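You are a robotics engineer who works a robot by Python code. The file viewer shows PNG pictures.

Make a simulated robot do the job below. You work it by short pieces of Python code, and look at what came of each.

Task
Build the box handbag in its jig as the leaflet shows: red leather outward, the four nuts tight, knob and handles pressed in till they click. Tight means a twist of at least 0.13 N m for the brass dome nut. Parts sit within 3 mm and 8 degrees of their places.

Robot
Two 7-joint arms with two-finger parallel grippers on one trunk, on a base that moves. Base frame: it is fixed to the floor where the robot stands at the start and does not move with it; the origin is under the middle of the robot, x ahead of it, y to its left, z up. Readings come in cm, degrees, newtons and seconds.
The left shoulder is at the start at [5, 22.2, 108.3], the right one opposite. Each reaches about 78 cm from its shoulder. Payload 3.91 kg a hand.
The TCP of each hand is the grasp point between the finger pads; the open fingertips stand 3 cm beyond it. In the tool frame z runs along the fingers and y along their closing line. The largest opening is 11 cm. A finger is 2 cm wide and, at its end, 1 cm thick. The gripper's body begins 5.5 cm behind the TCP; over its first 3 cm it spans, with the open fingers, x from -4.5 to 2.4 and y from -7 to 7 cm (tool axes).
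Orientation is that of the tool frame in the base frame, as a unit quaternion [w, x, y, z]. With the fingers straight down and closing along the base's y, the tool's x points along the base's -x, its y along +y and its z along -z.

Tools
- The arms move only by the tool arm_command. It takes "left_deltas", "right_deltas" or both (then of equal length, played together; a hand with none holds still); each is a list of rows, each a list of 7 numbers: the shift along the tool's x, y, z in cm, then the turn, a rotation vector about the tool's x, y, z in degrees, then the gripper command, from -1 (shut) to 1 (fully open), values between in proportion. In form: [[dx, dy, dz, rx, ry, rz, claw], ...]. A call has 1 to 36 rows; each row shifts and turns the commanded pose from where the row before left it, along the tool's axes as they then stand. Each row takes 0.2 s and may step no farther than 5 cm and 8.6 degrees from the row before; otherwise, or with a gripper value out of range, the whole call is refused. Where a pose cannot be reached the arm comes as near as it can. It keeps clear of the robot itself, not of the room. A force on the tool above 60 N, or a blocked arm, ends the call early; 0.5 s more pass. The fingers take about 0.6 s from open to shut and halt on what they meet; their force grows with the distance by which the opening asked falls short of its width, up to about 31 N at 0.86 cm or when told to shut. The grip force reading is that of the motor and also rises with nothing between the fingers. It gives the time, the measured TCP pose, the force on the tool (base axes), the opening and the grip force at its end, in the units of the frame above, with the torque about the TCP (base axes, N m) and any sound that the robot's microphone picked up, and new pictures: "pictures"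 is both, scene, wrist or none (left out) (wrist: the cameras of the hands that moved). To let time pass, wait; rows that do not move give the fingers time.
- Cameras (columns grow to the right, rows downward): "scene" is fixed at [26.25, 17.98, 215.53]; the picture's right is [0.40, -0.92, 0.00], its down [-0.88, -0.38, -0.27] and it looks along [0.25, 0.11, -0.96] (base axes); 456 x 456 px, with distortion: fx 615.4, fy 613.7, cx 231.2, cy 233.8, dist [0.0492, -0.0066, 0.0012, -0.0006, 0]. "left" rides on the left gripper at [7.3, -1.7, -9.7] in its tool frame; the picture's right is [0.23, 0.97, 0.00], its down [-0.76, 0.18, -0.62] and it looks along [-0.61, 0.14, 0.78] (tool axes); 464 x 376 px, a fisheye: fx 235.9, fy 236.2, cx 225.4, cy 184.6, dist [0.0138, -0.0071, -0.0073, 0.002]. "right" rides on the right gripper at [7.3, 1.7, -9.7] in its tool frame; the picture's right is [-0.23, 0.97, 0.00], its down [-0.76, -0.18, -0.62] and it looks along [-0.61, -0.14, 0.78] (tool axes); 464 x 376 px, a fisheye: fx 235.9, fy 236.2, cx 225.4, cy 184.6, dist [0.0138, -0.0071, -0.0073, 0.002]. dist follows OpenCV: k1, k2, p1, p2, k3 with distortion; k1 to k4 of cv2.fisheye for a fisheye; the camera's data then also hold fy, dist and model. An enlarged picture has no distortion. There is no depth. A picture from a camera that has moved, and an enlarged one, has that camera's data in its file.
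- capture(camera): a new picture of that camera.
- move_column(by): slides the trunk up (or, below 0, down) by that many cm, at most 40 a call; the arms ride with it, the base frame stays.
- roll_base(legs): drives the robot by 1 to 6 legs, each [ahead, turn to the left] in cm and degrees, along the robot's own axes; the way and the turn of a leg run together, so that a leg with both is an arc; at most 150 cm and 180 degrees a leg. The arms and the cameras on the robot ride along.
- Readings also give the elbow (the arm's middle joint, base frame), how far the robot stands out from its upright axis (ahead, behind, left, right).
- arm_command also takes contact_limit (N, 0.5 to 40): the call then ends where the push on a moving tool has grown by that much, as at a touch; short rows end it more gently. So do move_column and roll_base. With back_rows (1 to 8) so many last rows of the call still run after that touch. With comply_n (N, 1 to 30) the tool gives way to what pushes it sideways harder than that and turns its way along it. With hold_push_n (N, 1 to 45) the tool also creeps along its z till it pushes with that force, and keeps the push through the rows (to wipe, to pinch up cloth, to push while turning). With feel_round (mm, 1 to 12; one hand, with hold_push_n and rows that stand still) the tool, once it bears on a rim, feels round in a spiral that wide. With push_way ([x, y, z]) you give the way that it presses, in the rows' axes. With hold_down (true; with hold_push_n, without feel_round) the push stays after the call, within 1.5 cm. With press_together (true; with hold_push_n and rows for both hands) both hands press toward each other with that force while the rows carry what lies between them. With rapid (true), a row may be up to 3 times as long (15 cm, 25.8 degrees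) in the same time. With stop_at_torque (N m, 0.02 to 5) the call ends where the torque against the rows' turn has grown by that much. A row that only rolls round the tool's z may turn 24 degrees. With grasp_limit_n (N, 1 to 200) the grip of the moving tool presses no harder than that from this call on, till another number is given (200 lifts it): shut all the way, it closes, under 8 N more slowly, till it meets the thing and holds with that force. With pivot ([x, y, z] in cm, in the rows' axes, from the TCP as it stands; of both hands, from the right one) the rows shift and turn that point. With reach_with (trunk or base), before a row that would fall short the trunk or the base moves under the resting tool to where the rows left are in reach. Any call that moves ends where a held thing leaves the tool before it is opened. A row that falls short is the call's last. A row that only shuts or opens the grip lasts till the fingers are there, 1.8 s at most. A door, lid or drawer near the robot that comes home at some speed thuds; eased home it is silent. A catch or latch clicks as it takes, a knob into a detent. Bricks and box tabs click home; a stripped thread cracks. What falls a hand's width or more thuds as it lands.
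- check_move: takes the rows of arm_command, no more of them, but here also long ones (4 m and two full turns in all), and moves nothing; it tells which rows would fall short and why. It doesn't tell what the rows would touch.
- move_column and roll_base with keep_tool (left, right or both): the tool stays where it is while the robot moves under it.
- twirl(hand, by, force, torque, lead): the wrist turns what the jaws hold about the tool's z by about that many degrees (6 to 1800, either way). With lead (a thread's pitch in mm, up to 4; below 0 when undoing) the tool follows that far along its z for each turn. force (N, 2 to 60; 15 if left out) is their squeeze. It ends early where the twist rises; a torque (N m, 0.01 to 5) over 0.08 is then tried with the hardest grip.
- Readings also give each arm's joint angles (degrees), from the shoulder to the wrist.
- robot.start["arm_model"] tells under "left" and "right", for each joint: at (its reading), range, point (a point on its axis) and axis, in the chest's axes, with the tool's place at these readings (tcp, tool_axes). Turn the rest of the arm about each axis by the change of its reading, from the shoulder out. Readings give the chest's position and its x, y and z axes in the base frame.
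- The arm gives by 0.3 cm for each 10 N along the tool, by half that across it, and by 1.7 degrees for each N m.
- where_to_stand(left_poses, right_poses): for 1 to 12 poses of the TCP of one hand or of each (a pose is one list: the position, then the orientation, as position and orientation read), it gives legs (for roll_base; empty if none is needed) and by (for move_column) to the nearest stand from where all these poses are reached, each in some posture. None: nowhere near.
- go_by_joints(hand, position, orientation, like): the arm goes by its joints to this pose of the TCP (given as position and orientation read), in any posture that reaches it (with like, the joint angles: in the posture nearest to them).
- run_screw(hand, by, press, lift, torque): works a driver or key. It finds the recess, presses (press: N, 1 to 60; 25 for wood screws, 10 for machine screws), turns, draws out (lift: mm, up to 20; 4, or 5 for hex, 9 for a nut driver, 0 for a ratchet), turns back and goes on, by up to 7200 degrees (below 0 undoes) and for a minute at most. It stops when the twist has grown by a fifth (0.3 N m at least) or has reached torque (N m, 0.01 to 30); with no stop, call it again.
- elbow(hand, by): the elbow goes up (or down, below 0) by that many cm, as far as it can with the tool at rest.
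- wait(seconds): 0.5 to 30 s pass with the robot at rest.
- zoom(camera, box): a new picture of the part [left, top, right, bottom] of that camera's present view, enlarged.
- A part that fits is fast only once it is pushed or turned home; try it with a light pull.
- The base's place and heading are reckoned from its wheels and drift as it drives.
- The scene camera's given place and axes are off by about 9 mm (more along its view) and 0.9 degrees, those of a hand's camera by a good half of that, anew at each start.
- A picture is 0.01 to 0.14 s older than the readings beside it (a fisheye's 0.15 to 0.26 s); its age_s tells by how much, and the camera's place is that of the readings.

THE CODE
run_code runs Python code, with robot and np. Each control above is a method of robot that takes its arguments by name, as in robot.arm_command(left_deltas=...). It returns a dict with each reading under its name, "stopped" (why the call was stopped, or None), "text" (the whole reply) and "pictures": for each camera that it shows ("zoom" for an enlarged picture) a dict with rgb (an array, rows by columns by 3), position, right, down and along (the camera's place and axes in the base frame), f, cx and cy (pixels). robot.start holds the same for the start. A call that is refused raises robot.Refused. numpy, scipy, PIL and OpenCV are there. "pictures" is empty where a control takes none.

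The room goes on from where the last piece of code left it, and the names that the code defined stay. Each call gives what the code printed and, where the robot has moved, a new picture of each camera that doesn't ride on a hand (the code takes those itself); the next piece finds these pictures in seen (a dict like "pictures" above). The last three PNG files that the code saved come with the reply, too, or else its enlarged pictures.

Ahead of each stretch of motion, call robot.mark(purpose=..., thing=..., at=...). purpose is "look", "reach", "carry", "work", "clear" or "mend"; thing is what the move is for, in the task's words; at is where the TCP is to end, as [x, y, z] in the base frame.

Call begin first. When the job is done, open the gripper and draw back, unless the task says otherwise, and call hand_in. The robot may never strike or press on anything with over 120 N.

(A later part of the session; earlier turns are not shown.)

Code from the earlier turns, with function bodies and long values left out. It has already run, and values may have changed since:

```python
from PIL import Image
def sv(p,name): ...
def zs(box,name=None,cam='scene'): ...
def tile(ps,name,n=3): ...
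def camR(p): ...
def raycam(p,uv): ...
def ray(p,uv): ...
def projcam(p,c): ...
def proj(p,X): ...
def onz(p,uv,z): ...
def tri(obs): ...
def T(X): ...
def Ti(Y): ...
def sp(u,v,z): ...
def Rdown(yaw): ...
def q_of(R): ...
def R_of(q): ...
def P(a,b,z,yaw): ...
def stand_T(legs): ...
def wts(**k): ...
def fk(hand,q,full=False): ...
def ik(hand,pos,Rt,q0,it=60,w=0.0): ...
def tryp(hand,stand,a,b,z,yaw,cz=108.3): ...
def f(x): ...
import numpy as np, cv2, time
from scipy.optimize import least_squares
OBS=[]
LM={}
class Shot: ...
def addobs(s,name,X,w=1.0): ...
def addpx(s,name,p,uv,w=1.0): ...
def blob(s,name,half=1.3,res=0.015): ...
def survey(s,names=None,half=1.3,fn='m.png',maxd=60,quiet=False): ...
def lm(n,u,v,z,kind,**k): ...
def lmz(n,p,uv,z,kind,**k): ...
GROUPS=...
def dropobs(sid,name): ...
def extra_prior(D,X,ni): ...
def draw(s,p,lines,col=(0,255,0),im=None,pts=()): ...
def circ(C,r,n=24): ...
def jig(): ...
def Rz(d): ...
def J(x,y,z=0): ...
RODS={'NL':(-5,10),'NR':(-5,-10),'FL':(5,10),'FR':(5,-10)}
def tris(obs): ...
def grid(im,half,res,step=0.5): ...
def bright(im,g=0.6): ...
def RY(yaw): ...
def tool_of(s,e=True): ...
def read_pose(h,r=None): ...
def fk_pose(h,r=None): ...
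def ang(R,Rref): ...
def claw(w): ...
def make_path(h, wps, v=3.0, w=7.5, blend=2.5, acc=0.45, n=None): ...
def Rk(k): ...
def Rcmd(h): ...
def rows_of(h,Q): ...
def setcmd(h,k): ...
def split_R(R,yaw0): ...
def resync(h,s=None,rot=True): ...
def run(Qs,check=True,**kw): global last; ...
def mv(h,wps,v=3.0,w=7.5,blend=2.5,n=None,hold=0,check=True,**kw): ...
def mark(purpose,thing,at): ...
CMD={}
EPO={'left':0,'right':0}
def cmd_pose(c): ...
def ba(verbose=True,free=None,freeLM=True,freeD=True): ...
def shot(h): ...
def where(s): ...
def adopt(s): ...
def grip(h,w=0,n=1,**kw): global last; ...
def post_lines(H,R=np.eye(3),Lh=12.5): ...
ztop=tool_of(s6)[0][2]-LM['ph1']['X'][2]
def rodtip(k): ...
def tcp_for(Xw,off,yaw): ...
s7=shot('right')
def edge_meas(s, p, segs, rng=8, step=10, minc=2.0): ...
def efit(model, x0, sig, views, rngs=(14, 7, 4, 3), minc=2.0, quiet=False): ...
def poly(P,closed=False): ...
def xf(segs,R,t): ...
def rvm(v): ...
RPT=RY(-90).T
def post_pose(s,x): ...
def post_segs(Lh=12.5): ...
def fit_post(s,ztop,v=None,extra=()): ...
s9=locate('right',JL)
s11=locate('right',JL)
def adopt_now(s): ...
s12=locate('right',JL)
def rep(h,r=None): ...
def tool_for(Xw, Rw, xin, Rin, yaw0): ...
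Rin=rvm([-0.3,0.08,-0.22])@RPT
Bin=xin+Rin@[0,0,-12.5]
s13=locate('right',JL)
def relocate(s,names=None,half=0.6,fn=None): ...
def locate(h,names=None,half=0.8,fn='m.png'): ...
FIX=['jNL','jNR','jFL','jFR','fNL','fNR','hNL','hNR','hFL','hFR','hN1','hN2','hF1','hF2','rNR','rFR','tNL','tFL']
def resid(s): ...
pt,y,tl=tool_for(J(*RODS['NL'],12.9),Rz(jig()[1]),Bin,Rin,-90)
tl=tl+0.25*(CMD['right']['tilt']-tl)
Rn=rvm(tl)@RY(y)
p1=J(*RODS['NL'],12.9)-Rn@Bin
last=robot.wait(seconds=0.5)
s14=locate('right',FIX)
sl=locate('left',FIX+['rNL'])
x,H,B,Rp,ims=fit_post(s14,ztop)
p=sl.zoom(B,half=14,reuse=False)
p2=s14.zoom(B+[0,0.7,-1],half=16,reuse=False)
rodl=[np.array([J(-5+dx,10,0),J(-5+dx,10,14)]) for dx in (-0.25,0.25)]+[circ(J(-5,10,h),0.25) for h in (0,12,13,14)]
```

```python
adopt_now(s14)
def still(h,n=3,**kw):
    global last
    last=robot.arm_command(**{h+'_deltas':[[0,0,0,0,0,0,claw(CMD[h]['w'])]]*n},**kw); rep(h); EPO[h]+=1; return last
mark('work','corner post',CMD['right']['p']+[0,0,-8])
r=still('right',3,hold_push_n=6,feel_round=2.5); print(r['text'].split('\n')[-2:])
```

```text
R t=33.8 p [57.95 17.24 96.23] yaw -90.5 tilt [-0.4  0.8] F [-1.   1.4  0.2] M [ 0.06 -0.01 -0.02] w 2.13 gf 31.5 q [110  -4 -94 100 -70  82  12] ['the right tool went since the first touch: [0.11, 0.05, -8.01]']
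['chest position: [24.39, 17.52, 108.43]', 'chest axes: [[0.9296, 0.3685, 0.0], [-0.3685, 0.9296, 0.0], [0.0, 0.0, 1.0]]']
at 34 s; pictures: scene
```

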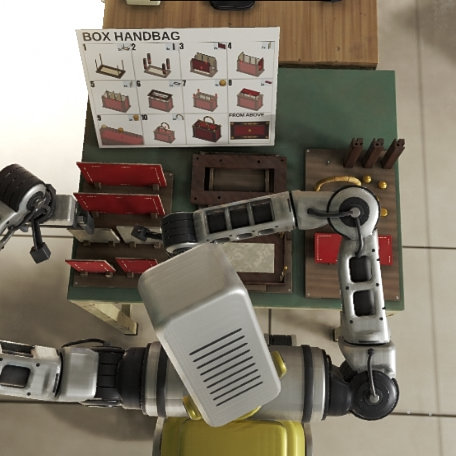

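```python
s15=locate('right',FIX); survey(s15,GROUPS['l'],half=0.6,fn=None)
x,H,B,Rp,ims=fit_post(s15,ztop); print(H,B,'need',J(*RODS['NL'],0)-B,ang(Rp,Rz(jig()[1])))
p=s15.zoom(J(-5,10,0),half=30,reuse=False)
tile(ims+[grid(bright(s15.top(p,J(-5,10,0.6),2,0.01)),2,0.01)],'a.png',3)
```

```text
n 18 res [0.  0.1 0.1 0.1 0.1 0.2 0.2 0.2 0.2 0.2 0.3 0.3 0.3 0.4 0.4 0.4 0.4 0.6]
shot 17 tool at [57.936 17.455 96.088] yaw -90.40 tilt [-0.31  0.91] | minus cmd [ 0.106  0.006 -8.052] -0.43 [0.148 0.469]
17 lFL [-0.007 -0.052]; 17 lFR [ 0.022 -0.034]; 17 lNR None; 17 lNL [ 0.024 -0.052]; 
fit [ 0.377 -0.385 -1.274  0.003  0.119 -0.227] sd [0.016 0.006 0.02  0.057 0.064 0.236] n [75, 24]
[57.575 17.841 97.365] [57.375 17.8   84.867] need [ 0.098  0.067 -4.944] [-0.193  0.912 -0.192]
at 34 s; pictures: a.png
```

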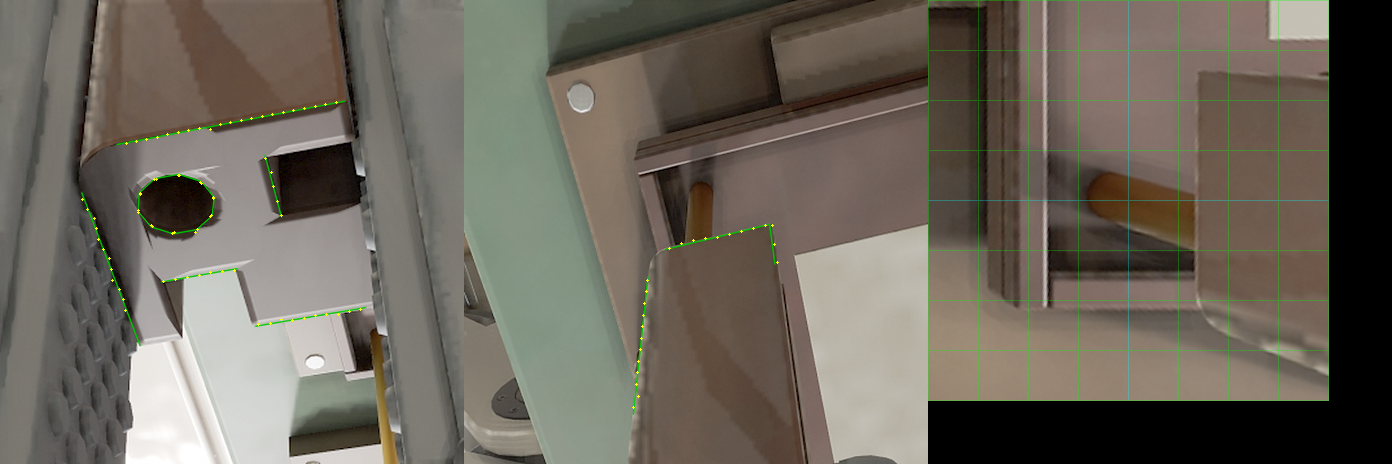

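```python
adopt_now(s15)
pt,y,tl=tool_for(J(*RODS['NL'],3.5)+[0.02,-0.03,0],Rz(jig()[1]),Bin,Rin,-90); print(pt,y,tl)
mark('carry','corner post',pt+[0,0,-3.5])
mv('right',[(pt,y,None,tl),(pt+[0,0,-3.9],)],v=0.5,blend=0.3,hold=2,contact_limit=6)
EPO['right']+=1
s16=locate('right',FIX); survey(s16,GROUPS['l'],half=0.6,fn=None)
x,H,B,Rp,ims=fit_post(s16,ztop); print(H,B,'need',J(*RODS['NL'],0)-B,ang(Rp,Rz(jig()[1])))
tile(ims,'a.png',3)
```

```text
[57.869 17.449 94.645] -90.19884586930607 [-0.08  0.3   0.  ]
R t=36.9 p [57.76 17.3  91.17] yaw -90.0 tilt [-0.4 -0.2] F [ 0.3 -0.1  0.9] M [ 0.02 -0.06 -0.03] w 2.13 gf 31.1 q [106  -5 -99 102 -76  77  14] ["stopped in row 13 (right hand): the force on the tool changed by as much as was asked; the commanded pose now lies on the row's line, as far along as "]
n 14 res [0.1 0.1 0.2 0.2 0.2 0.2 0.2 0.3 0.4 0.5 0.5 0.5 0.6 0.8]
shot 18 tool at [57.819 17.468 91.143] yaw -89.84 tilt [-0.331 -0.001] | minus cmd [-0.051  0.018  0.398] 0.36 [-0.251 -0.301]
18 lFL [ 0.007 -0.052]; 18 lFR [ 0.037 -0.022]; 18 lNR None; 18 lNL [ 0.023 -0.037]; 
fit [ 0.387 -0.381 -1.279 -0.001  0.154 -0.005] sd [0.017 0.007 0.022 0.068 0.073 0.239] n [72, 22]
[57.437 17.861 92.42 ] [57.437 17.823 79.92 ] need [0.036 0.043 0.003] [-0.177 -0.002  0.141]
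at 37 s; pictures: scene, a.png
```

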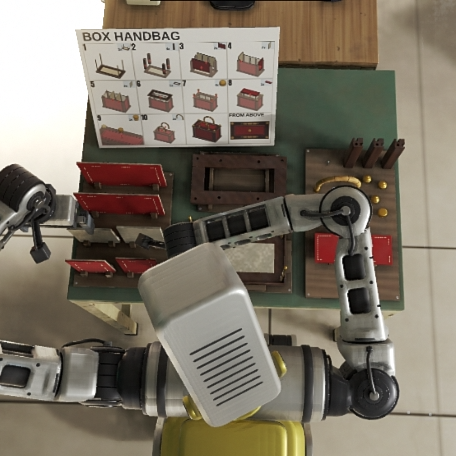

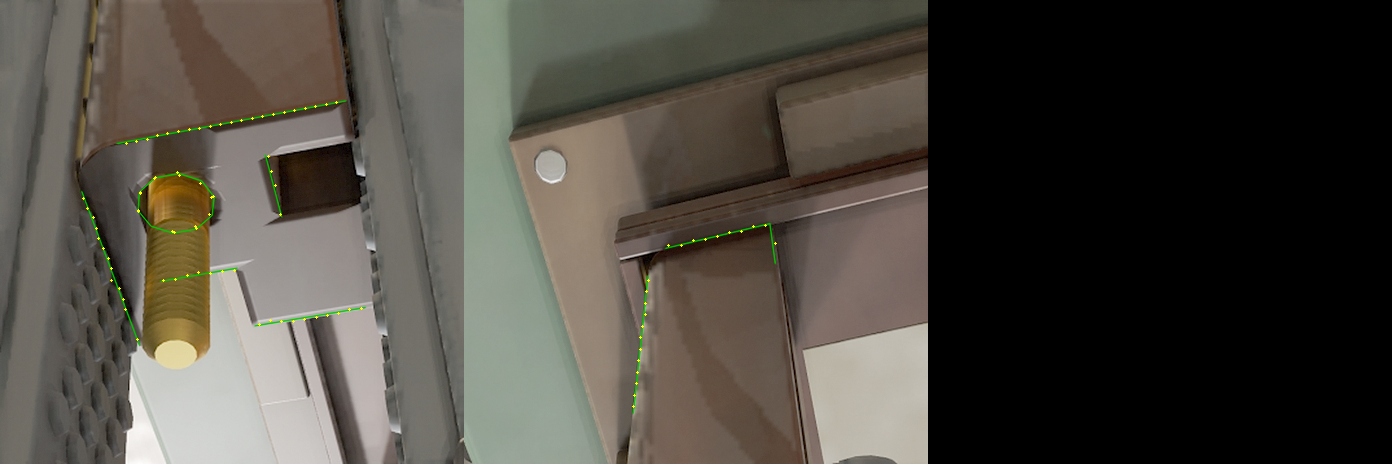

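```python
adopt_now(s16)
LIN=GROUPS['l']
for o in [o for o in OBS if o[0]>=13 and o[1] in LIN]: dropobs(o[0],o[1])
for s in (s12,s13): s.loose=3
for n in LIN: LM[n]['gone']=False
G2=LM['ph2']['X']+[0.4,-0.4,-1.3]; p0=CMD['right']['p'].copy()
mark('clear','corner post',p0+[0,0,8])
grip('right',4.2)
mark('reach','corner post',G2+[0,0,6])
mv('right',[(p0+[0,0,9],None,None,(0,0,0)),(G2+[-3,3,9.5],-90,4.5),(G2+[0,0,6],)],v=3.4,blend=4,hold=2)
TRAY=['jNR','jFR','tNL','tNR','tFL','lidh','ph2','ph3','ph4','hNR','hFR','fNR']
s17=locate('right',TRAY)
t=time.time(); ba(); print(time.time()-t); where(s17); print(jig(),[LM['ph%d'%i]['X'] for i in (2,3,4)])
Image.fromarray(cv2.resize(s17.p['rgb'],None,fx=1.5,fy=1.5)).save('b.png')
```

```text
R t=37.5 p [57.75 17.31 91.17] yaw -90.0 tilt [-0.4 -0.2] F [-0.4  0.1 -0.2] M [-0.01  0.01  0.01] w 4.25 gf 0.1 q [106  -5 -99 102 -76  77  14] []
R t=41.7 p [ 86.65 -18.23  96.23] yaw -90.1 tilt [ 0.  -0.3] F [0.4 0.5 0.6] M [ 0.06 -0.01 -0.01] w 4.5 gf 0.0 q [101  33 -97  59 -81  93 -64] []
n 8 res [0.3 0.3 0.4 0.4 0.5 0.5 0.5 1.3]
shot 19 tool at [ 86.686 -18.269  96.054] yaw -89.97 tilt [ 0.146 -0.017] | minus cmd [ 0.18  -0.3   -0.055] 0.03 [ 0.146 -0.017]
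left [-0.193  0.344  0.628 -0.207  0.504  0.174] sd [0.073 0.146 0.168 0.071 0.065 0.071]
right [-0.285  0.08  -0.23   0.017  0.512 -0.12 ] sd [0.053 0.135 0.164 0.042 0.048 0.054]
n 275 median mrad 0.14 bad []
3.3300411701202393
shot 19 tool at [ 86.616 -18.267  96.126] yaw -90.04 tilt [ 0.065 -0.102] | minus cmd [ 0.109 -0.298  0.016] -0.04 [ 0.065 -0.102]
(array([62.46 ,  7.751, 80.078]), np.float64(0.06593177318553753)) [array([ 85.997, -17.53 ,  91.578]), array([ 86.003, -22.041,  91.582]), array([ 86.007, -26.548,  91.583])]
at 42 s; pictures: scene, b.png
```

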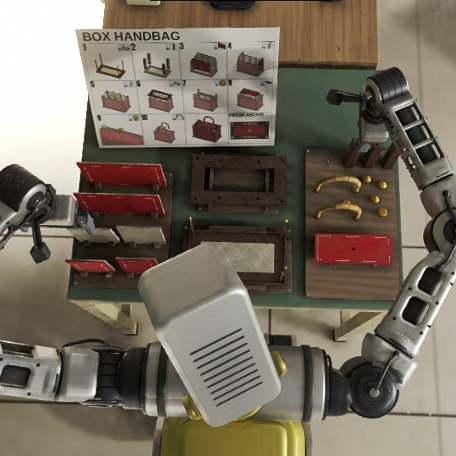

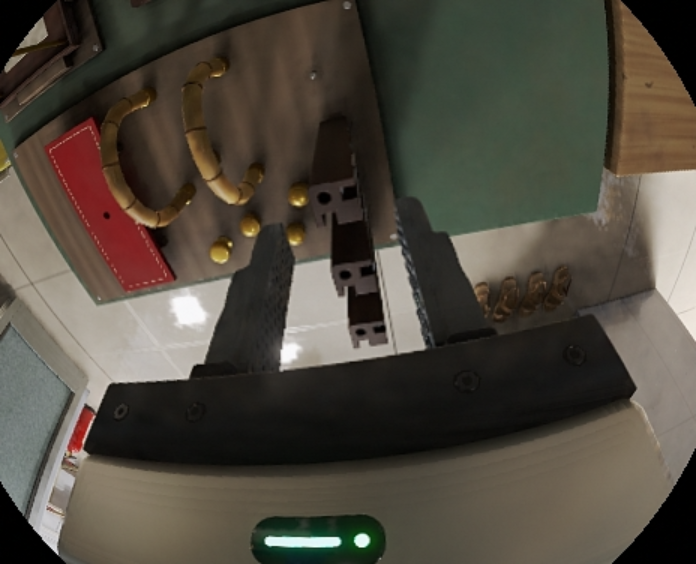

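```python
def pick_post(i,s):
    global ztop
    adopt_now(s)
    G=LM['ph%d'%i]['X']+[0.4,-0.4,-1.3]; yj=jig()[1]
    mark('reach','corner post',G)
    mv('right',[(G+[0,0,3.3],-90+yj,4.2,(0,0,0)),(G,None,3.6)],v=2.2,blend=1.5)
    grip('right',0)
    LM['ph%d'%i]['gone']=True
    sg=locate('right',TRAY); ztop=tool_of(sg)[0][2]-LM['ph%d'%i]['X'][2]; print('ztop',ztop,'off',tool_of(sg)[0]-G)
    return sg
def carry_post(k,yaw,via):
    yj=jig()[1]; tg=tcp_for(J(*RODS[k],14.7),(0.39,-0.39,12.5+ztop),yaw+yj); p0=CMD['right']['p'].copy()
    mark('carry','corner post',tg)
    mv('right',[(p0+[0,0,5],)]+via(p0,tg)+[(tg,yaw+yj)],v=3.4,w=8.2,blend=4,hold=2)
def base_pose(s,names=None):
    # pose of the base plate from its lining corners seen in shot s
    P=[];Q=[]
    for n in (names or LIN):
        if not s.sees(LM[n]['X']) or s.px(LM[n]['X'])[0][1]>262: continue
        Xm,_=blob(s,n,0.6); dropobs(s.id,n)
        if Xm is not None: P.append(LM[n]['X']); Q.append(Xm); print(n,np.round((Xm-LM[n]['X'])[:2],3),end='; ')
    C=jig()[0]
    def f(x): return np.r_[np.array([((Rz(x[2])@(p-C)+C-q)[:2]+x[:2])/0.015 for p,q in zip(P,Q)]).ravel(),(x-BASE)/[0.05,0.05,0.2]]
    BASE[:]=least_squares(f,BASE.copy()).x; print('BASE',BASE)
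BASE=np.array([0.02,-0.04,0.05])
def JB(x,y,z=0): C,yaw=jig(); return C+np.r_[BASE[:2],0]+Rz(yaw+BASE[2])@np.array([x,y,z],float)
sg=pick_post(2,s17)
```

```text
R t=43.2 p [ 86.32 -17.79  90.42] yaw -90.3 tilt [0.1 0.1] F [ 0.3 -0.3  0. ] M [0.   0.01 0.01] w 3.52 gf 0.0 q [  96   34 -100   62  -82   86  -62] []
R t=43.7 p [ 86.33 -17.8   90.45] yaw -90.3 tilt [0.1 0.1] F [ 0.3 -0.9  0.5] M [-0.01  0.04 -0.01] w 2.12 gf 30.5 q [  96   34 -100   62  -82   86  -62] []
n 2 res [0.1 0.4]
shot 20 tool at [ 86.345 -17.93   90.401] yaw -90.10 tilt [0.047 0.022] | minus cmd [-0.052 -0.     0.123] -0.16 [0.047 0.022]
ztop -1.1773841738336017 off [-0.052 -0.     0.123]
at 44 s; pictures: scene, 380_zoom.png, 381_zoom.png, 382_zoom.png
```

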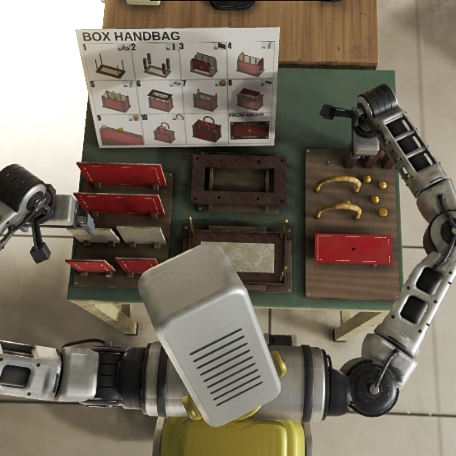

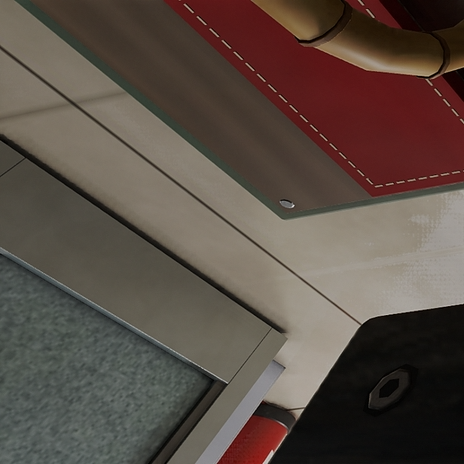

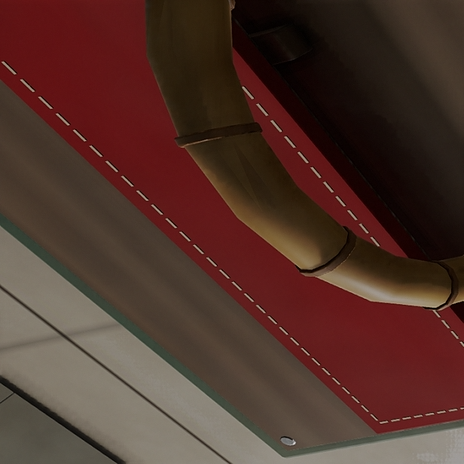

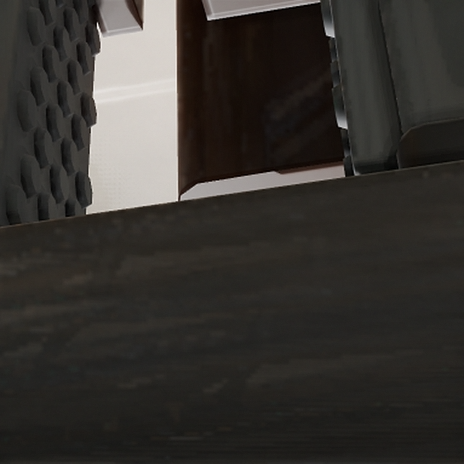

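```python
assert 2.0<last['right_grip_width']<2.3
carry_post('FL',-180,lambda p0,tg:[(p0+[-5,8,16.5],-120)])
s18=locate('right',FIX+['rNL']); base_pose(s18)
x,H,B,Rp,ims=fit_post(s18,ztop); print(H,B,'need',JB(*RODS['FL'],13)-B,ang(Rp,Rz(jig()[1]-90)))
ims[1]=draw(s18,s18.z[-1],[circ(JB(*RODS['FL'],h),0.25) for h in (0,14)],im=ims[1],col=(255,0,255))
tile(ims+[s18.p['rgb']],'a.png',3)
```

```text
R t=47.4 p [ 66.74  17.55 106.42] yaw -179.8 tilt [-0.1  0.1] F [0.2 0.9 0. ] M [-0.02  0.01 -0.01] w 2.12 gf 30.9 q [122  -5 -96  74 -57  91  78] []
n 8 res [0.1 0.2 0.2 0.3 0.3 0.3 0.4 0.4]
shot 21 tool at [ 66.937  17.467 106.339] yaw -179.80 tilt [-0.088  0.136] | minus cmd [-0.122  0.101  0.238] 0.13 [-0.088  0.136]
lFL [ 0.005 -0.052]; lFR [ 0.037 -0.041]; lNR [ 0.038 -0.038]; lNL [ 0.008 -0.043]; BASE [ 0.022 -0.044  0.082]
fit [ 0.389 -0.423 -1.169 -0.077 -0.135  0.182] sd [0.014 0.006 0.018 0.056 0.057 0.214] n [72, 24]
[ 67.327  17.893 107.505] [67.268 17.857 95.006] need [ 0.188 -0.137 -1.928] [-0.166  0.271 -0.049]
at 47 s; pictures: scene, a.png
```

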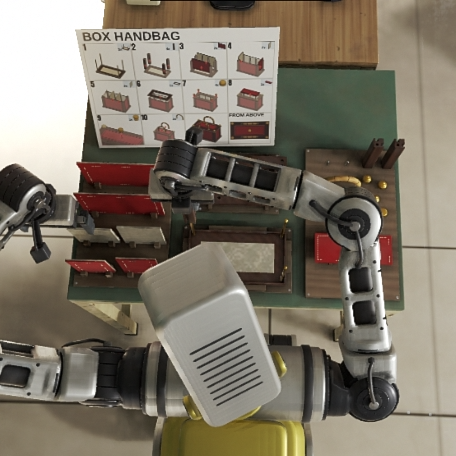

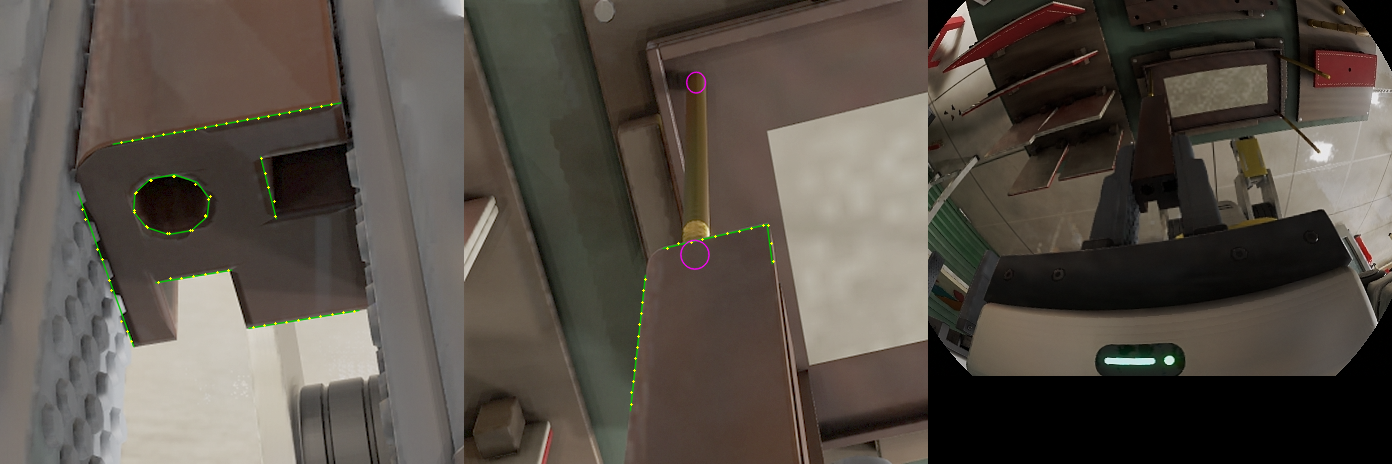

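```python
def lin(h,segs):
    # straight pieces with a given number of rows each: (pos,yaw,width,tilt,step)
    c=CMD[h]; k=np.r_[c['p'],c['yaw'],c['tilt'],c['w']]; Q=[]
    for pos,yaw,w,tl,st in segs:
        k2=k.copy()
        if pos is not None: k2[:3]=pos
        if yaw is not None: k2[3]=yaw
        if w is not None: k2[7]=w
        if tl is not None: k2[4:7]=tl
        n=max(1,int(np.ceil(np.linalg.norm(k2[:3]-k[:3])/st-1e-6)))
        for i in range(1,n+1): Q.append(k+(k2-k)*i/n)
        k=k2
    return np.array(Q)
def post_in(s,x): return x[:3], rvm(x[3:6])@RPT
def feed_post(s,x,k,rot):
    xi,Ri=post_in(s,x); Bi=xi+Ri@[0,0,-12.5]; adopt_now(s); Rw=Rz(jig()[1]+BASE[2]+rot)
    pt,y,tl=tool_for(JB(*RODS[k],0),Rw,Bi,Ri,CMD['right']['yaw']); up=np.array([0,0,1.])
    mark('carry','corner post',pt)
    Q=lin('right',[(pt+14.3*up,y,None,tl,0.35),(pt+12.6*up,None,None,None,0.25),(pt+1.0*up,None,None,None,0.5),(pt-0.4*up,None,None,None,0.25)])
    global last
    n1=np.sum(Q[:,2]>pt[2]+11.9)
    run({'right':Q[:n1]},contact_limit=5)
    if last['stopped']: EPO['right']+=1; return False,pt
    run({'right':Q[n1:]},contact_limit=7); EPO['right']+=1
    return True,pt
ok,pt=feed_post(s18,x,'FL',-90); print(ok,'height left',read_pose('right')[0][2]-pt[2])
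```

```text
R t=50.0 p [ 66.86  17.39 104.36] yaw -179.6 tilt [ 0.  -0.6] F [0.4 0.5 0.7] M [0.02 0.01 0.  ] w 2.12 gf 31.3 q [120  -4 -97  77 -59  88  79] ["stopped in row 10 (right hand): the force on the tool changed by as much as was asked; the commanded pose now lies on the row's line, as far along as "]
False height left 12.952192751787408
at 50 s; pictures: scene
```

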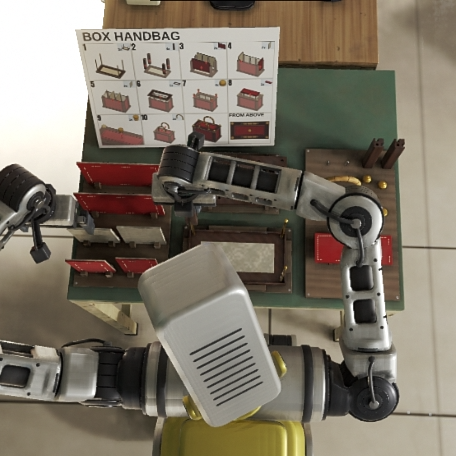

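```python
s19=locate('right',FIX+['rNL']); base_pose(s19)
x,H,B,Rp,ims=fit_post(s19,ztop); print(H,B,'need',JB(*RODS['FL'],13)-B,ang(Rp,Rz(jig()[1]-90)))
adopt_now(s19)
mark('work','corner post',CMD['right']['p']+[0,0,-8])
r=still('right',2,hold_push_n=8,feel_round=2.5)
s20=locate('right',FIX+['rNL']); base_pose(s20)
x,H,B,Rp,ims=fit_post(s20,ztop); print(H,B,'need',JB(*RODS['FL'],0)-B,ang(Rp,Rz(jig()[1]-90)))
tile(ims,'a.png',3)
```

```text
n 7 res [0.  0.1 0.1 0.4 0.4 0.5 0.6]
shot 22 tool at [ 67.075  17.314 104.3  ] yaw -179.61 tilt [-0.037 -0.461] | minus cmd [0.003 0.018 0.776] 0.06 [-0.115 -0.327]
lFL [ 0.052 -0.038]; lFR [ 0.037 -0.047]; lNR [ 0.038 -0.015]; lNL [ 0.053 -0.023]; BASE [ 0.044 -0.031 -0.064]
fit [ 0.39  -0.423 -1.171 -0.007 -0.104  0.166] sd [0.015 0.006 0.019 0.059 0.063 0.219] n [72, 24]
[ 67.453  17.74  105.474] [67.531 17.73  92.974] need [-0.027 -0.01   0.103] [-0.045 -0.357  0.162]
R t=61.1 p [66.83 17.36 96.28] yaw -179.8 tilt [ 0.2 -0.7] F [0.5 0.4 0.3] M [-0.01  0.   -0.01] w 2.12 gf 31.6 q [ 114   -4 -103   84  -65   78   83] ['the right tool went since the first touch: [-0.22, -0.03, -8.02]']
n 6 res [0.1 0.2 0.4 0.4 0.5 0.6]
shot 23 tool at [66.892 17.307 96.264] yaw -179.77 tilt [ 0.193 -0.789] | minus cmd [-0.183 -0.007 -8.036] -0.16 [ 0.23  -0.328]
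lFL [-0.052 -0.008]; lFR [ 0.007 -0.007]; lNR [ 0.008 -0.018]; BASE [-0.019 -0.015  0.166]
fit [ 0.389 -0.422 -1.186  0.062 -0.004  0.028] sd [0.015 0.006 0.018 0.064 0.06  0.228] n [73, 24]
[67.264 17.727 97.457] [67.435 17.782 84.958] need [-0.034 -0.027 -4.88 ] [ 0.254 -0.785  0.139]
at 61 s; pictures: scene, a.png
```

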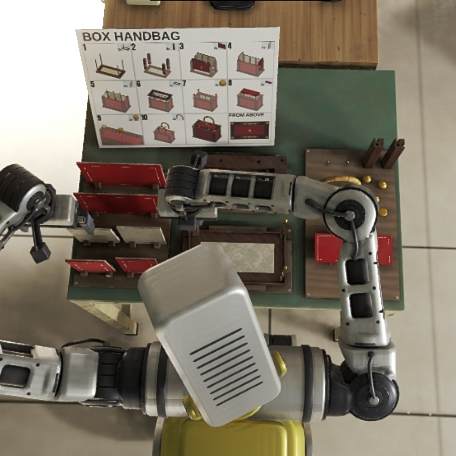

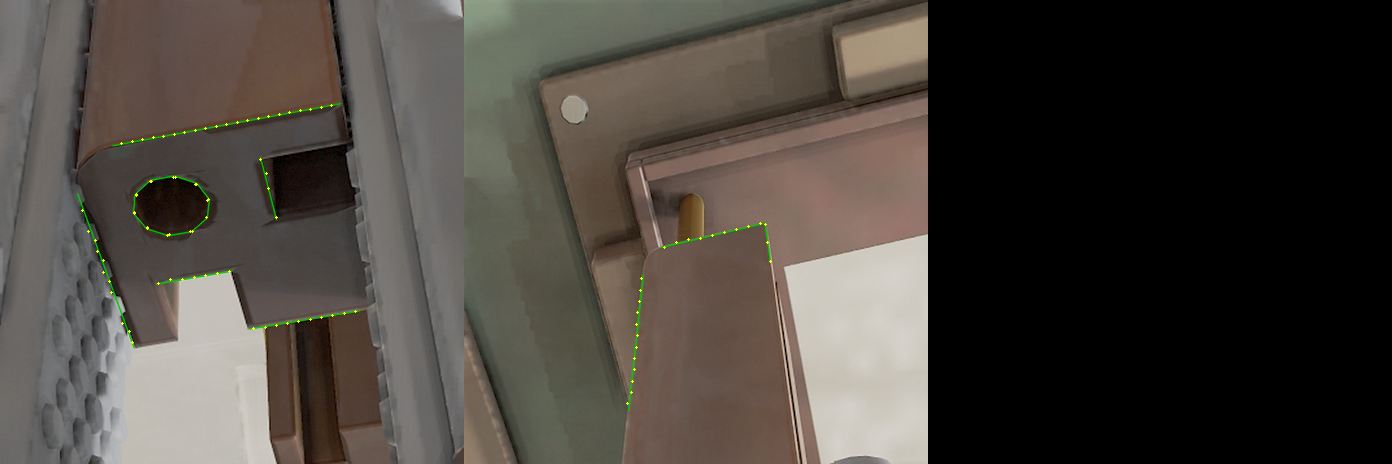

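```python
def seat_post(s,x,k,rot):
    xi,Ri=post_in(s,x); Bi=xi+Ri@[0,0,-12.5]; adopt_now(s); Rw=Rz(jig()[1]+BASE[2]+rot)
    pt,y,tl=tool_for(JB(*RODS[k],0),Rw,Bi,Ri,CMD['right']['yaw']); up=np.array([0,0,1.])
    tl=tl+0.25*(CMD['right']['tilt']-tl)
    mark('carry','corner post',pt)
    Q=lin('right',[(pt+3.4*up,y,None,tl,0.5),(pt+0.9*up,None,None,None,0.5),(pt-0.5*up,None,None,None,0.25)])
    run({'right':Q},contact_limit=6); EPO['right']+=1
    s2=locate('right',FIX+['rNL']); x2,H,B,Rp,ims=fit_post(s2,ztop); print(H,B,'need',JB(*RODS[k],0)-B,ang(Rp,Rw)); tile(ims,'a.png',3)
    return s2
s21=seat_post(s20,x,'FL',-90)
```

```text
R t=64.2 p [66.98 17.47 91.83] yaw -179.8 tilt [-0.3 -0.4] F [-0.7  0.5 -1.6] M [-0.01  0.04 -0.04] w 2.12 gf 31.5 q [ 110   -6 -107   84  -68   74   84] ["stopped in row 13 (right hand): the force on the tool changed by as much as was asked; the commanded pose now lies on the row's line, as far along as "]
n 7 res [0.2 0.2 0.4 0.4 0.4 0.6 0.8]
shot 24 tool at [67.038 17.361 91.827] yaw -179.77 tilt [-0.253 -0.447] | minus cmd [0.024 0.031 0.935] -0.03 [-0.255 -0.247]
fit [ 0.408 -0.417 -1.21   0.066  0.136  0.084] sd [0.015 0.006 0.019 0.053 0.057 0.232] n [69, 24]
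[67.435 17.785 93.039] [67.562 17.744 80.54 ] need [-0.161  0.012 -0.462] [-0.186 -0.583 -0.085]
at 64 s; pictures: scene, a.png
```

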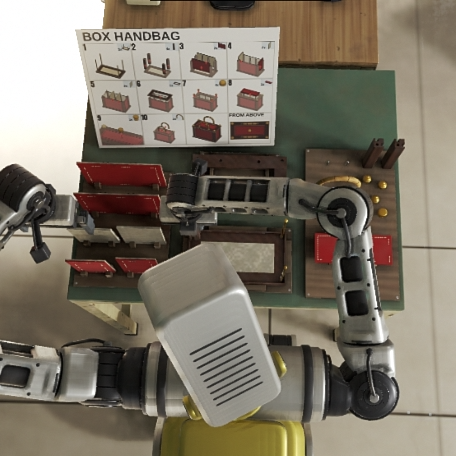

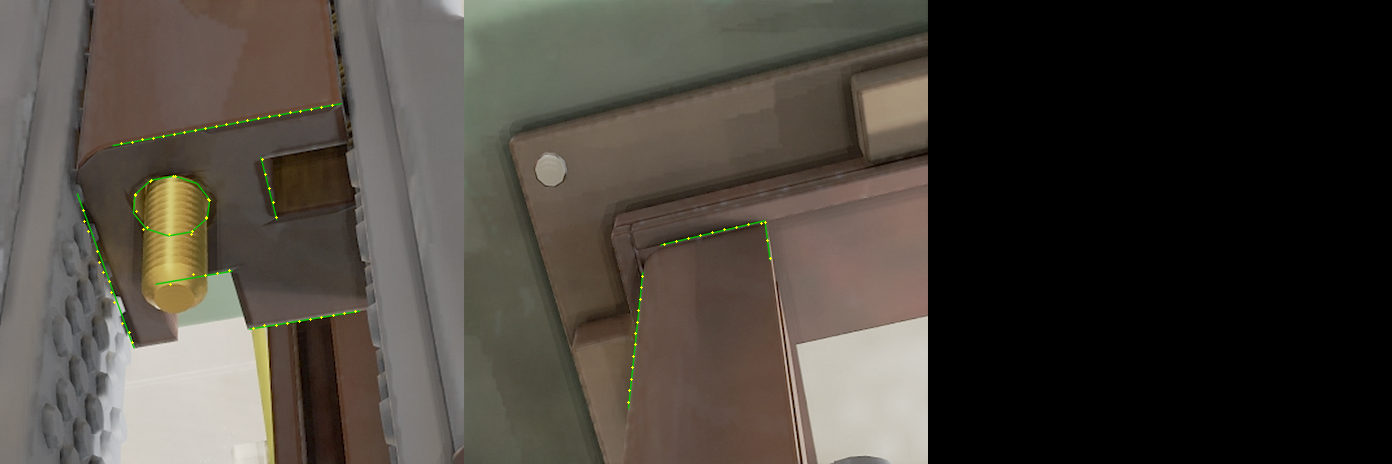

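```python
base_pose(s21); x,H,B,Rp,ims=fit_post(s21,-1.2); print('need',JB(*RODS['FL'],0)-B)
adopt_now(s21); c=CMD['right']; p=c['p'].copy()
mark('mend','corner post',p+[0,0,-0.5])
Q=lin('right',[(p+[0,0,0.12],None,None,None,0.2),(p+[-0.04,0,0.12],None,None,c['tilt']+[0.1,0.55,0],0.025),(p+[-0.04,0,-0.9],None,None,None,0.2)])
run({'right':Q},contact_limit=6); EPO['right']+=1
s22=locate('right',FIX+['rNL']); base_pose(s22); x,H,B,Rp,ims=fit_post(s22,-1.2); print(H,B,'need',JB(*RODS['FL'],0)-B,ang(Rp,Rz(jig()[1]-90))); tile(ims,'a.png',3)
```

```text
lFL [ 0.022 -0.052]; lFR [ 0.    -0.053]; lNR [ 0.016 -0.033]; BASE [ 0.014 -0.044 -0.046]
fit [ 0.409 -0.417 -1.208  0.064  0.133  0.029] sd [0.015 0.006 0.019 0.052 0.057 0.228] n [70, 24]
need [-0.091 -0.036 -0.459]
R t=66.6 p [66.89 17.34 91.51] yaw -179.7 tilt [0.1 0.1] F [-0.6 -0.3 -0.3] M [ 0.01 -0.01 -0.01] w 2.12 gf 30.9 q [ 109   -5 -107   85  -68   74   84] ["stopped in row 9 (right hand): the force on the tool changed by as much as was asked; the commanded pose now lies on the row's line, as far along as t"]
n 7 res [0.1 0.3 0.3 0.4 0.5 0.7 0.7]
shot 25 tool at [67.007 17.337 91.382] yaw -179.74 tilt [0.21  0.038] | minus cmd [ 0.009 -0.024  0.455] 0.03 [ 0.364 -0.065]
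lFL [ 0.008 -0.038]; lFR [ 0.003 -0.038]; lNR [ 0.008 -0.037]; BASE [ 0.007 -0.038 -0.01 ]
fit [ 0.397 -0.422 -1.195  0.092 -0.002  0.03 ] sd [0.015 0.006 0.019 0.055 0.057 0.228] n [75, 24]
[67.403 17.757 92.579] [67.394 17.823 80.079] need [ 0.063 -0.105 -0.001] [0.302 0.04  0.164]
at 67 s; pictures: scene, a.png
```

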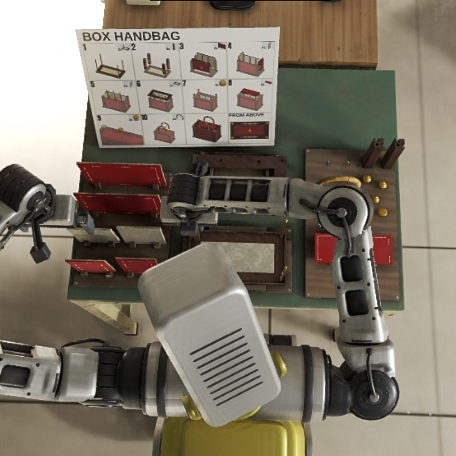

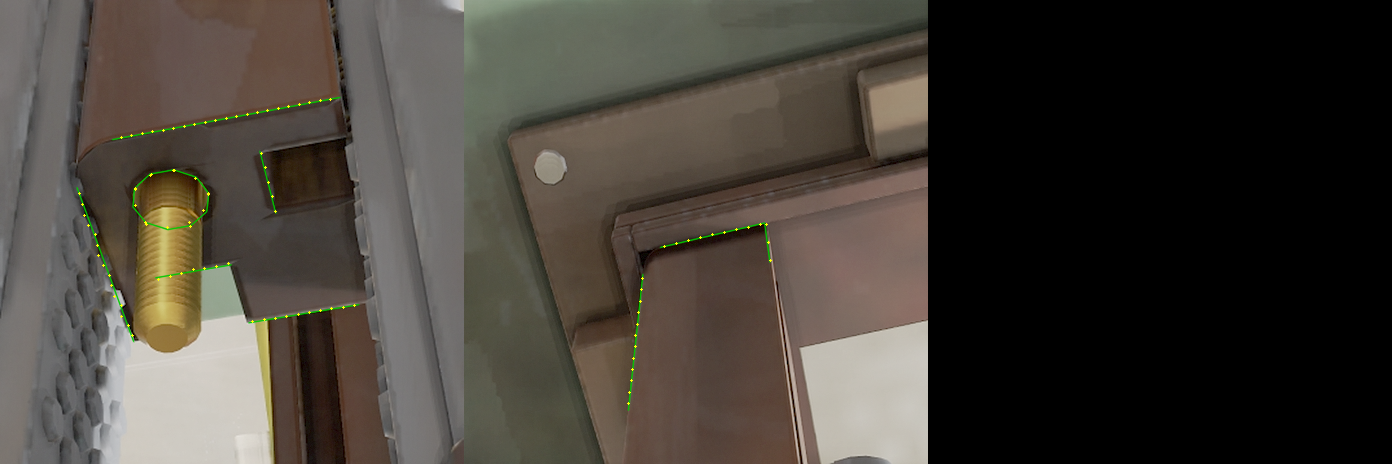

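```python
def to_post(i,s):
    adopt_now(s); G=LM['ph%d'%i]['X']+[0.4,-0.4,-1.3]; p0=CMD['right']['p'].copy()
    mark('clear','corner post',p0+[0,0,8]); grip('right',4.2)
    mark('reach','corner post',G+[0,0,6])
    mv('right',[(p0+[0,0,9],None,None,(0,0,0)),(G+[-3,3,9.5],-90,4.5),(G+[0,0,6],)],v=3.4,w=8.2,blend=4,hold=2)
    return locate('right',TRAY)
s23=to_post(3,s22)
Image.fromarray(cv2.resize(s23.p['rgb'],None,fx=1.5,fy=1.5)).save('b.png')
```

```text
R t=67.1 p [66.9  17.34 91.5 ] yaw -179.7 tilt [0.1 0.1] F [ 0.4  0.1 -0.3] M [-0.   -0.01  0.01] w 4.24 gf 0.0 q [ 109   -5 -107   85  -68   74   84] []
R t=71.1 p [ 86.27 -22.42  96.24] yaw -90.3 tilt [-0.1  0.2] F [ 0.6 -0.8  0.6] M [-0.01  0.01  0.  ] w 4.42 gf 0.0 q [ 102   36 -100   58  -81   94  -68] []
n 4 res [0.1 0.3 0.4 0.6]
shot 26 tool at [ 86.26  -22.424  96.281] yaw -90.21 tilt [-0.112  0.291] | minus cmd [-0.143  0.017 -0.001] -0.21 [-0.112  0.291]
at 71 s; pictures: scene, b.png
```

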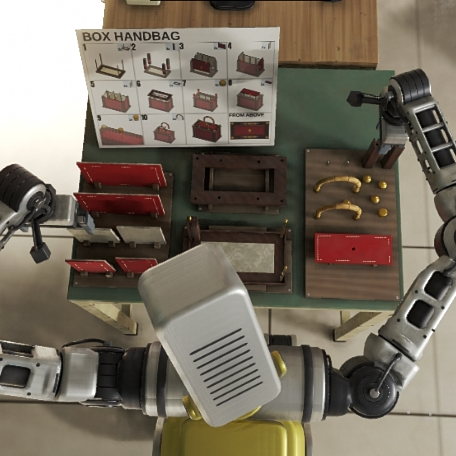

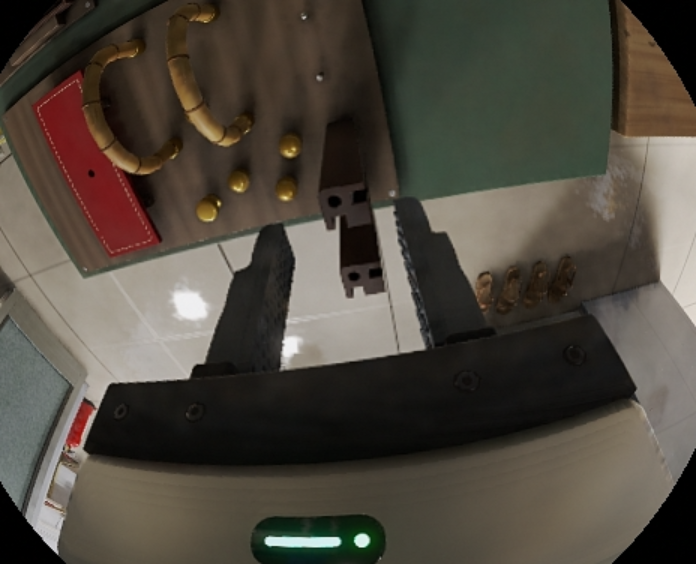

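```python
LM['tFR']=dict(X=np.array([LM['tFL']['X'][0],LM['tNR']['X'][1],LM['tFL']['X'][2]]),kind='screw',r=0.275); GROUPS['t'].append('tFR')
print(blob(s23,'tFR',0.8)[0]-LM['tFR']['X']); print(blob(s17,'tFR',0.8)[0] if False else '')
TRAY.append('tFR')
zN=[s23.zoom(X,reuse=False) for X in ([81.5,-24,80],[75.5,-25,80],[78,-19.5,81],[79.5,-12,82],[73,-12,82],[73,-20,82])]
tile([bright(p['rgb'],0.7) for p in zN],'b.png',3)
sg=pick_post(3,s23)
assert 2.0<last['right_grip_width']<2.3
ztop=-1.25
carry_post('FR',-270,lambda p0,tg:[(p0+[-5,5,16.0],-150)])
s24=locate('right',FIX+['rNL','lidh']); base_pose(s24)
x,H,B,Rp,ims=fit_post(s24,ztop); print(H,B,'need',JB(*RODS['FR'],13)-B,ang(Rp,Rz(jig()[1]-180)))
ims[1]=draw(s24,s24.z[-1],[circ(JB(*RODS['FR'],h),0.25) for h in (0,14)],im=ims[1],col=(255,0,255))
tile(ims+[s24.p['rgb']],'a.png',3)
```

```text
[0.021 0.073 0.   ]

R t=72.8 p [ 86.68 -22.47  90.13] yaw -89.8 tilt [-0.3 -0. ] F [ 0.   0.1 -0.8] M [-0.03  0.01  0.  ] w 3.55 gf 0.1 q [  96   37 -100   59  -83   87  -68] []
R t=73.3 p [ 86.67 -22.48  90.13] yaw -89.8 tilt [-0.3 -0. ] F [-1.   1.   0.6] M [-0.01  0.01 -0.03] w 2.1 gf 30.8 q [  96   37 -100   59  -83   87  -68] []
n 3 res [0.6 0.6 1.2]
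shot 27 tool at [ 86.565 -22.518  90.22 ] yaw -89.87 tilt [-0.308  0.044] | minus cmd [ 0.161 -0.077 -0.061] 0.06 [-0.308  0.044]
ztop -1.3614393842350268 off [ 0.161 -0.077 -0.061]
R t=78.8 p [ 67.05  -1.97 105.97] yaw -269.8 tilt [ 0.1 -0.2] F [ 0.4 -0.7 -1. ] M [-0.02  0.02  0.  ] w 2.1 gf 30.3 q [ 132   30 -109  105  -54   86  158] []
n 9 res [0.  0.2 0.2 0.4 0.4 0.5 0.6 0.8 1. ]
shot 28 tool at [ 67.116  -2.111 105.994] yaw -269.81 tilt [ 0.022 -0.189] | minus cmd [ 0.035 -0.257 -0.033] 0.12 [ 0.022 -0.189]
lFR [ 0.022 -0.022]; lNR [ 0.023 -0.016]; lNL [ 0.024 -0.012]; BASE [ 0.023 -0.018 -0.012]
fit [ 0.43  -0.436 -1.267  0.176  0.52  -0.166] sd [0.014 0.006 0.018 0.059 0.055 0.212] n [73, 22]
[ 67.549  -2.54  107.263] [67.629 -2.648 94.764] need [-0.137  0.385 -1.686] [-0.497 -0.366  0.288]
at 79 s; pictures: scene, b.png, a.png
```

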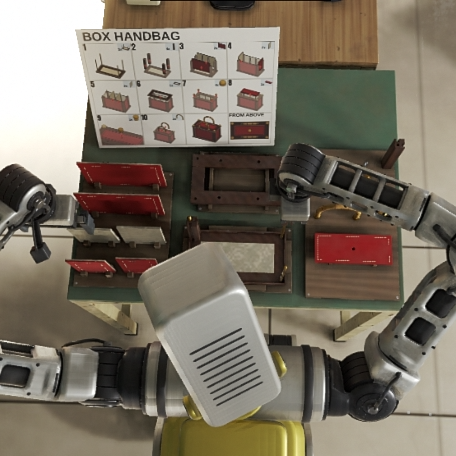

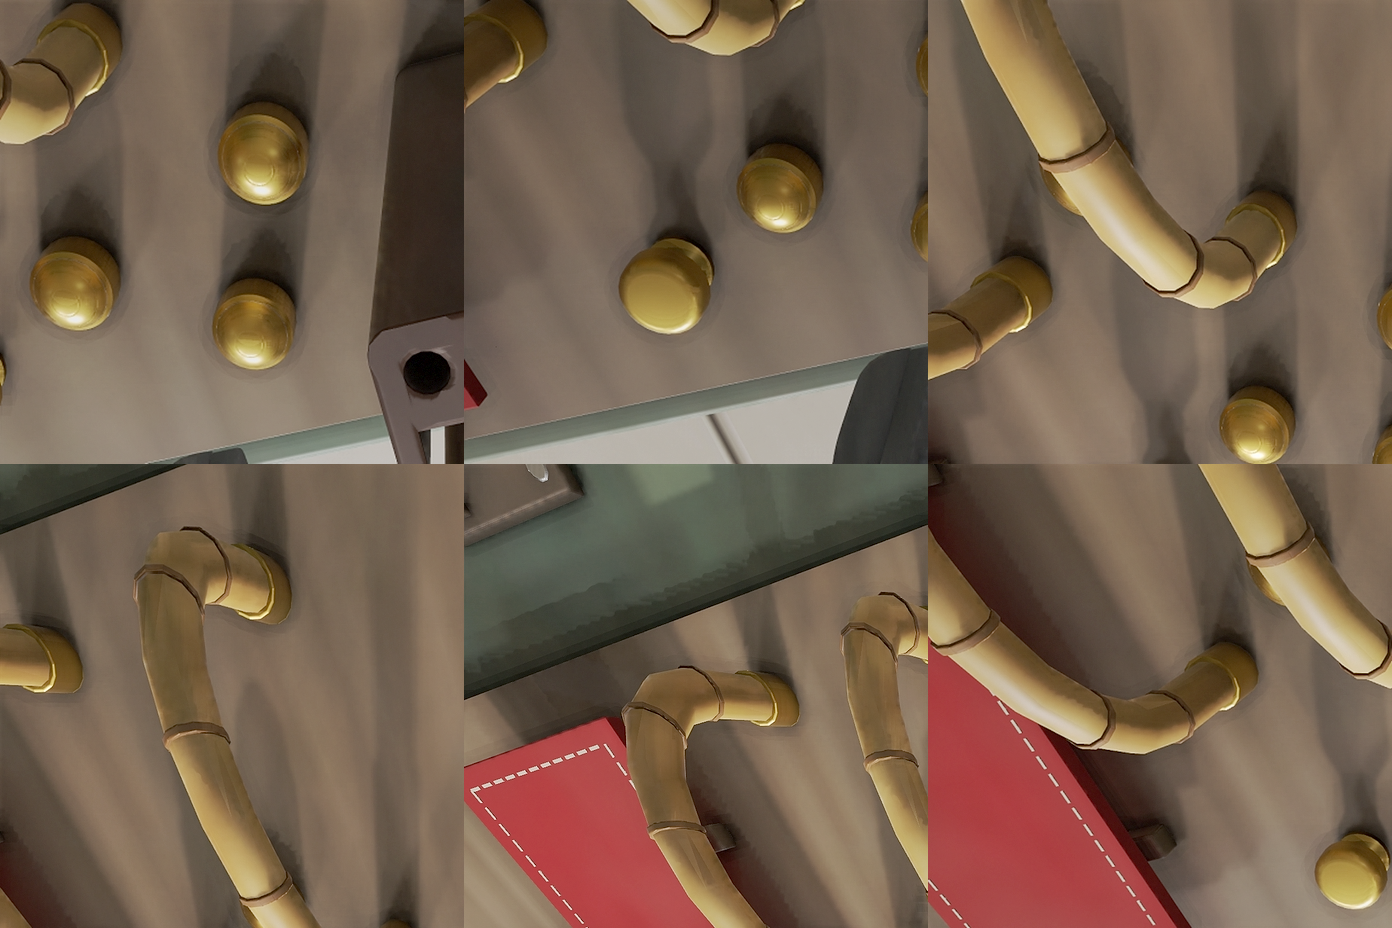

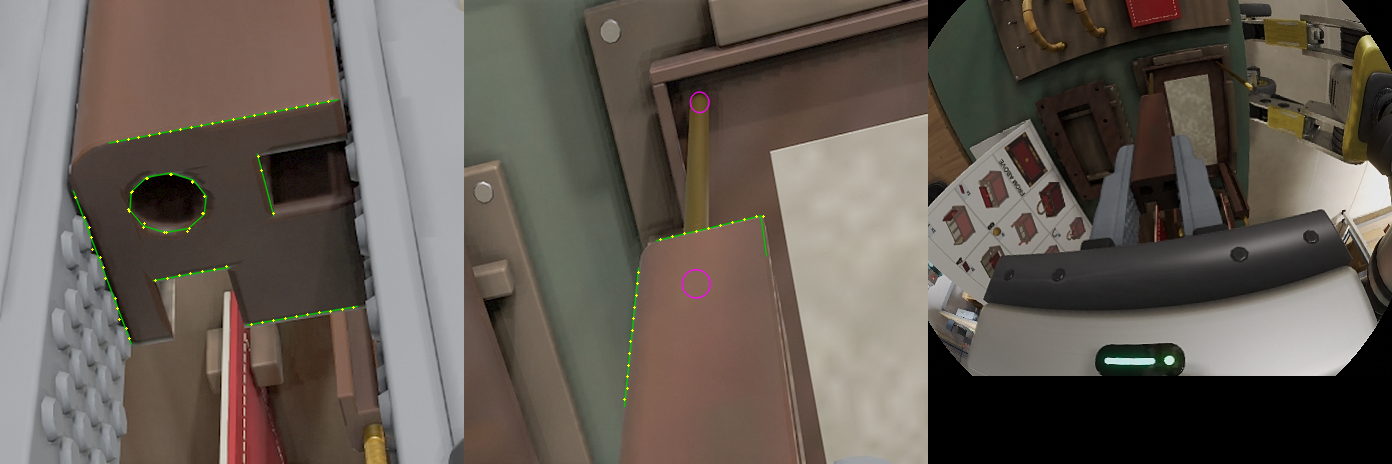

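```python
ba(); where(s24); print(jig()); base_pose(s24)
x,H,B,Rp,ims=fit_post(s24,ztop,v=[(s24,p) for p in s24.z[-2:]]); print(H,B,'need',JB(*RODS['FR'],13)-B,ang(Rp,Rz(jig()[1]-180)))
def feed_post(s,x,k,rot):
    xi,Ri=post_in(s,x); Bi=xi+Ri@[0,0,-12.5]; adopt_now(s); Rw=Rz(jig()[1]+BASE[2]+rot)
    pt,y,tl=tool_for(JB(*RODS[k],0),Rw,Bi,Ri,CMD['right']['yaw']); up=np.array([0,0,1.])
    tl=tl+0.2*(CMD['right']['tilt']-tl); pt=JB(*RODS[k],0)-rvm(tl)@RY(y)@Bi
    mark('carry','corner post',pt+5*up)
    Q=lin('right',[(pt+14.25*up,y,None,tl,0.25),(pt+13.3*up,None,None,None,0.3)])
    run({'right':Q},contact_limit=5)
    still('right',2,hold_push_n=8,feel_round=2.5)
    s2=locate('right',FIX+['rNL','lidh']); base_pose(s2)
    x,H,B,Rp,ims=fit_post(s2,ztop); print(H,B,'need',JB(*RODS[k],0)-B,ang(Rp,Rw)); tile(ims,'a.png',3)
    return s2,x
s25,x=feed_post(s24,x,'FR',-180)
```

```text
left [-0.173  0.336  0.627 -0.198  0.538  0.139] sd [0.054 0.139 0.165 0.068 0.06  0.062]
right [-0.302  0.043 -0.263  0.005  0.521 -0.17 ] sd [0.022 0.129 0.161 0.031 0.035 0.039]
n 329 median mrad 0.17 bad []
shot 28 tool at [ 67.116  -2.033 105.987] yaw -269.81 tilt [ 0.043 -0.178] | minus cmd [ 0.035 -0.179 -0.041] 0.13 [ 0.043 -0.178]
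(array([62.465,  7.786, 80.082]), np.float64(0.11414127285287669))
lFR [ 0.022 -0.022]; lNR [ 0.023 -0.018]; lNL [ 0.023 -0.009]; BASE [ 0.023 -0.017 -0.011]
fit [ 0.478 -0.44  -1.27   0.199  0.515 -0.192] sd [0.014 0.006 0.018 0.059 0.055 0.212] n [73, 22]
[ 67.553  -2.51  107.258] [67.636 -2.613 94.759] need [-0.13   0.391 -1.677] [-0.472 -0.378  0.271]
R t=80.7 p [ 66.89  -1.6  104.46] yaw -270.3 tilt [0.3 0.2] F [ 0.2  0.2 -0.6] M [-0.02 -0.03  0.01] w 2.1 gf 30.7 q [ 131   29 -109  106  -55   84  159] []
R t=92.9 p [67.18 -1.39 96.39] yaw -270.2 tilt [1.6 0.8] F [ 0.6 -0.7  1.2] M [-0.01 -0.03  0.01] w 2.1 gf 30.9 q [ 123   30 -114  111  -64   74  162] ['the right tool went since the first touch: [0.22, 0.08, -7.57]']
n 9 res [0.1 0.2 0.3 0.3 0.4 0.4 0.5 0.6 0.8]
shot 29 tool at [67.232 -1.543 96.523] yaw -270.22 tilt [1.581 0.888] | minus cmd [ 0.184  0.171 -8.093] -0.13 [1.16  0.765]
lFR [0.037 0.052]; lNR [0.053 0.057]; lNL [0.003 0.052]; BASE [0.026 0.054 0.11 ]
fit [ 0.418 -0.453 -1.251 -0.142  1.264 -0.308] sd [0.026 0.009 0.033 0.114 0.294 0.233] n [73, 4]
[67.702 -1.997 97.755] [67.477 -1.928 85.257] need [ 0.052 -0.213 -5.175] [ 0.317  1.031 -0.003]
at 93 s; pictures: scene, a.png
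```

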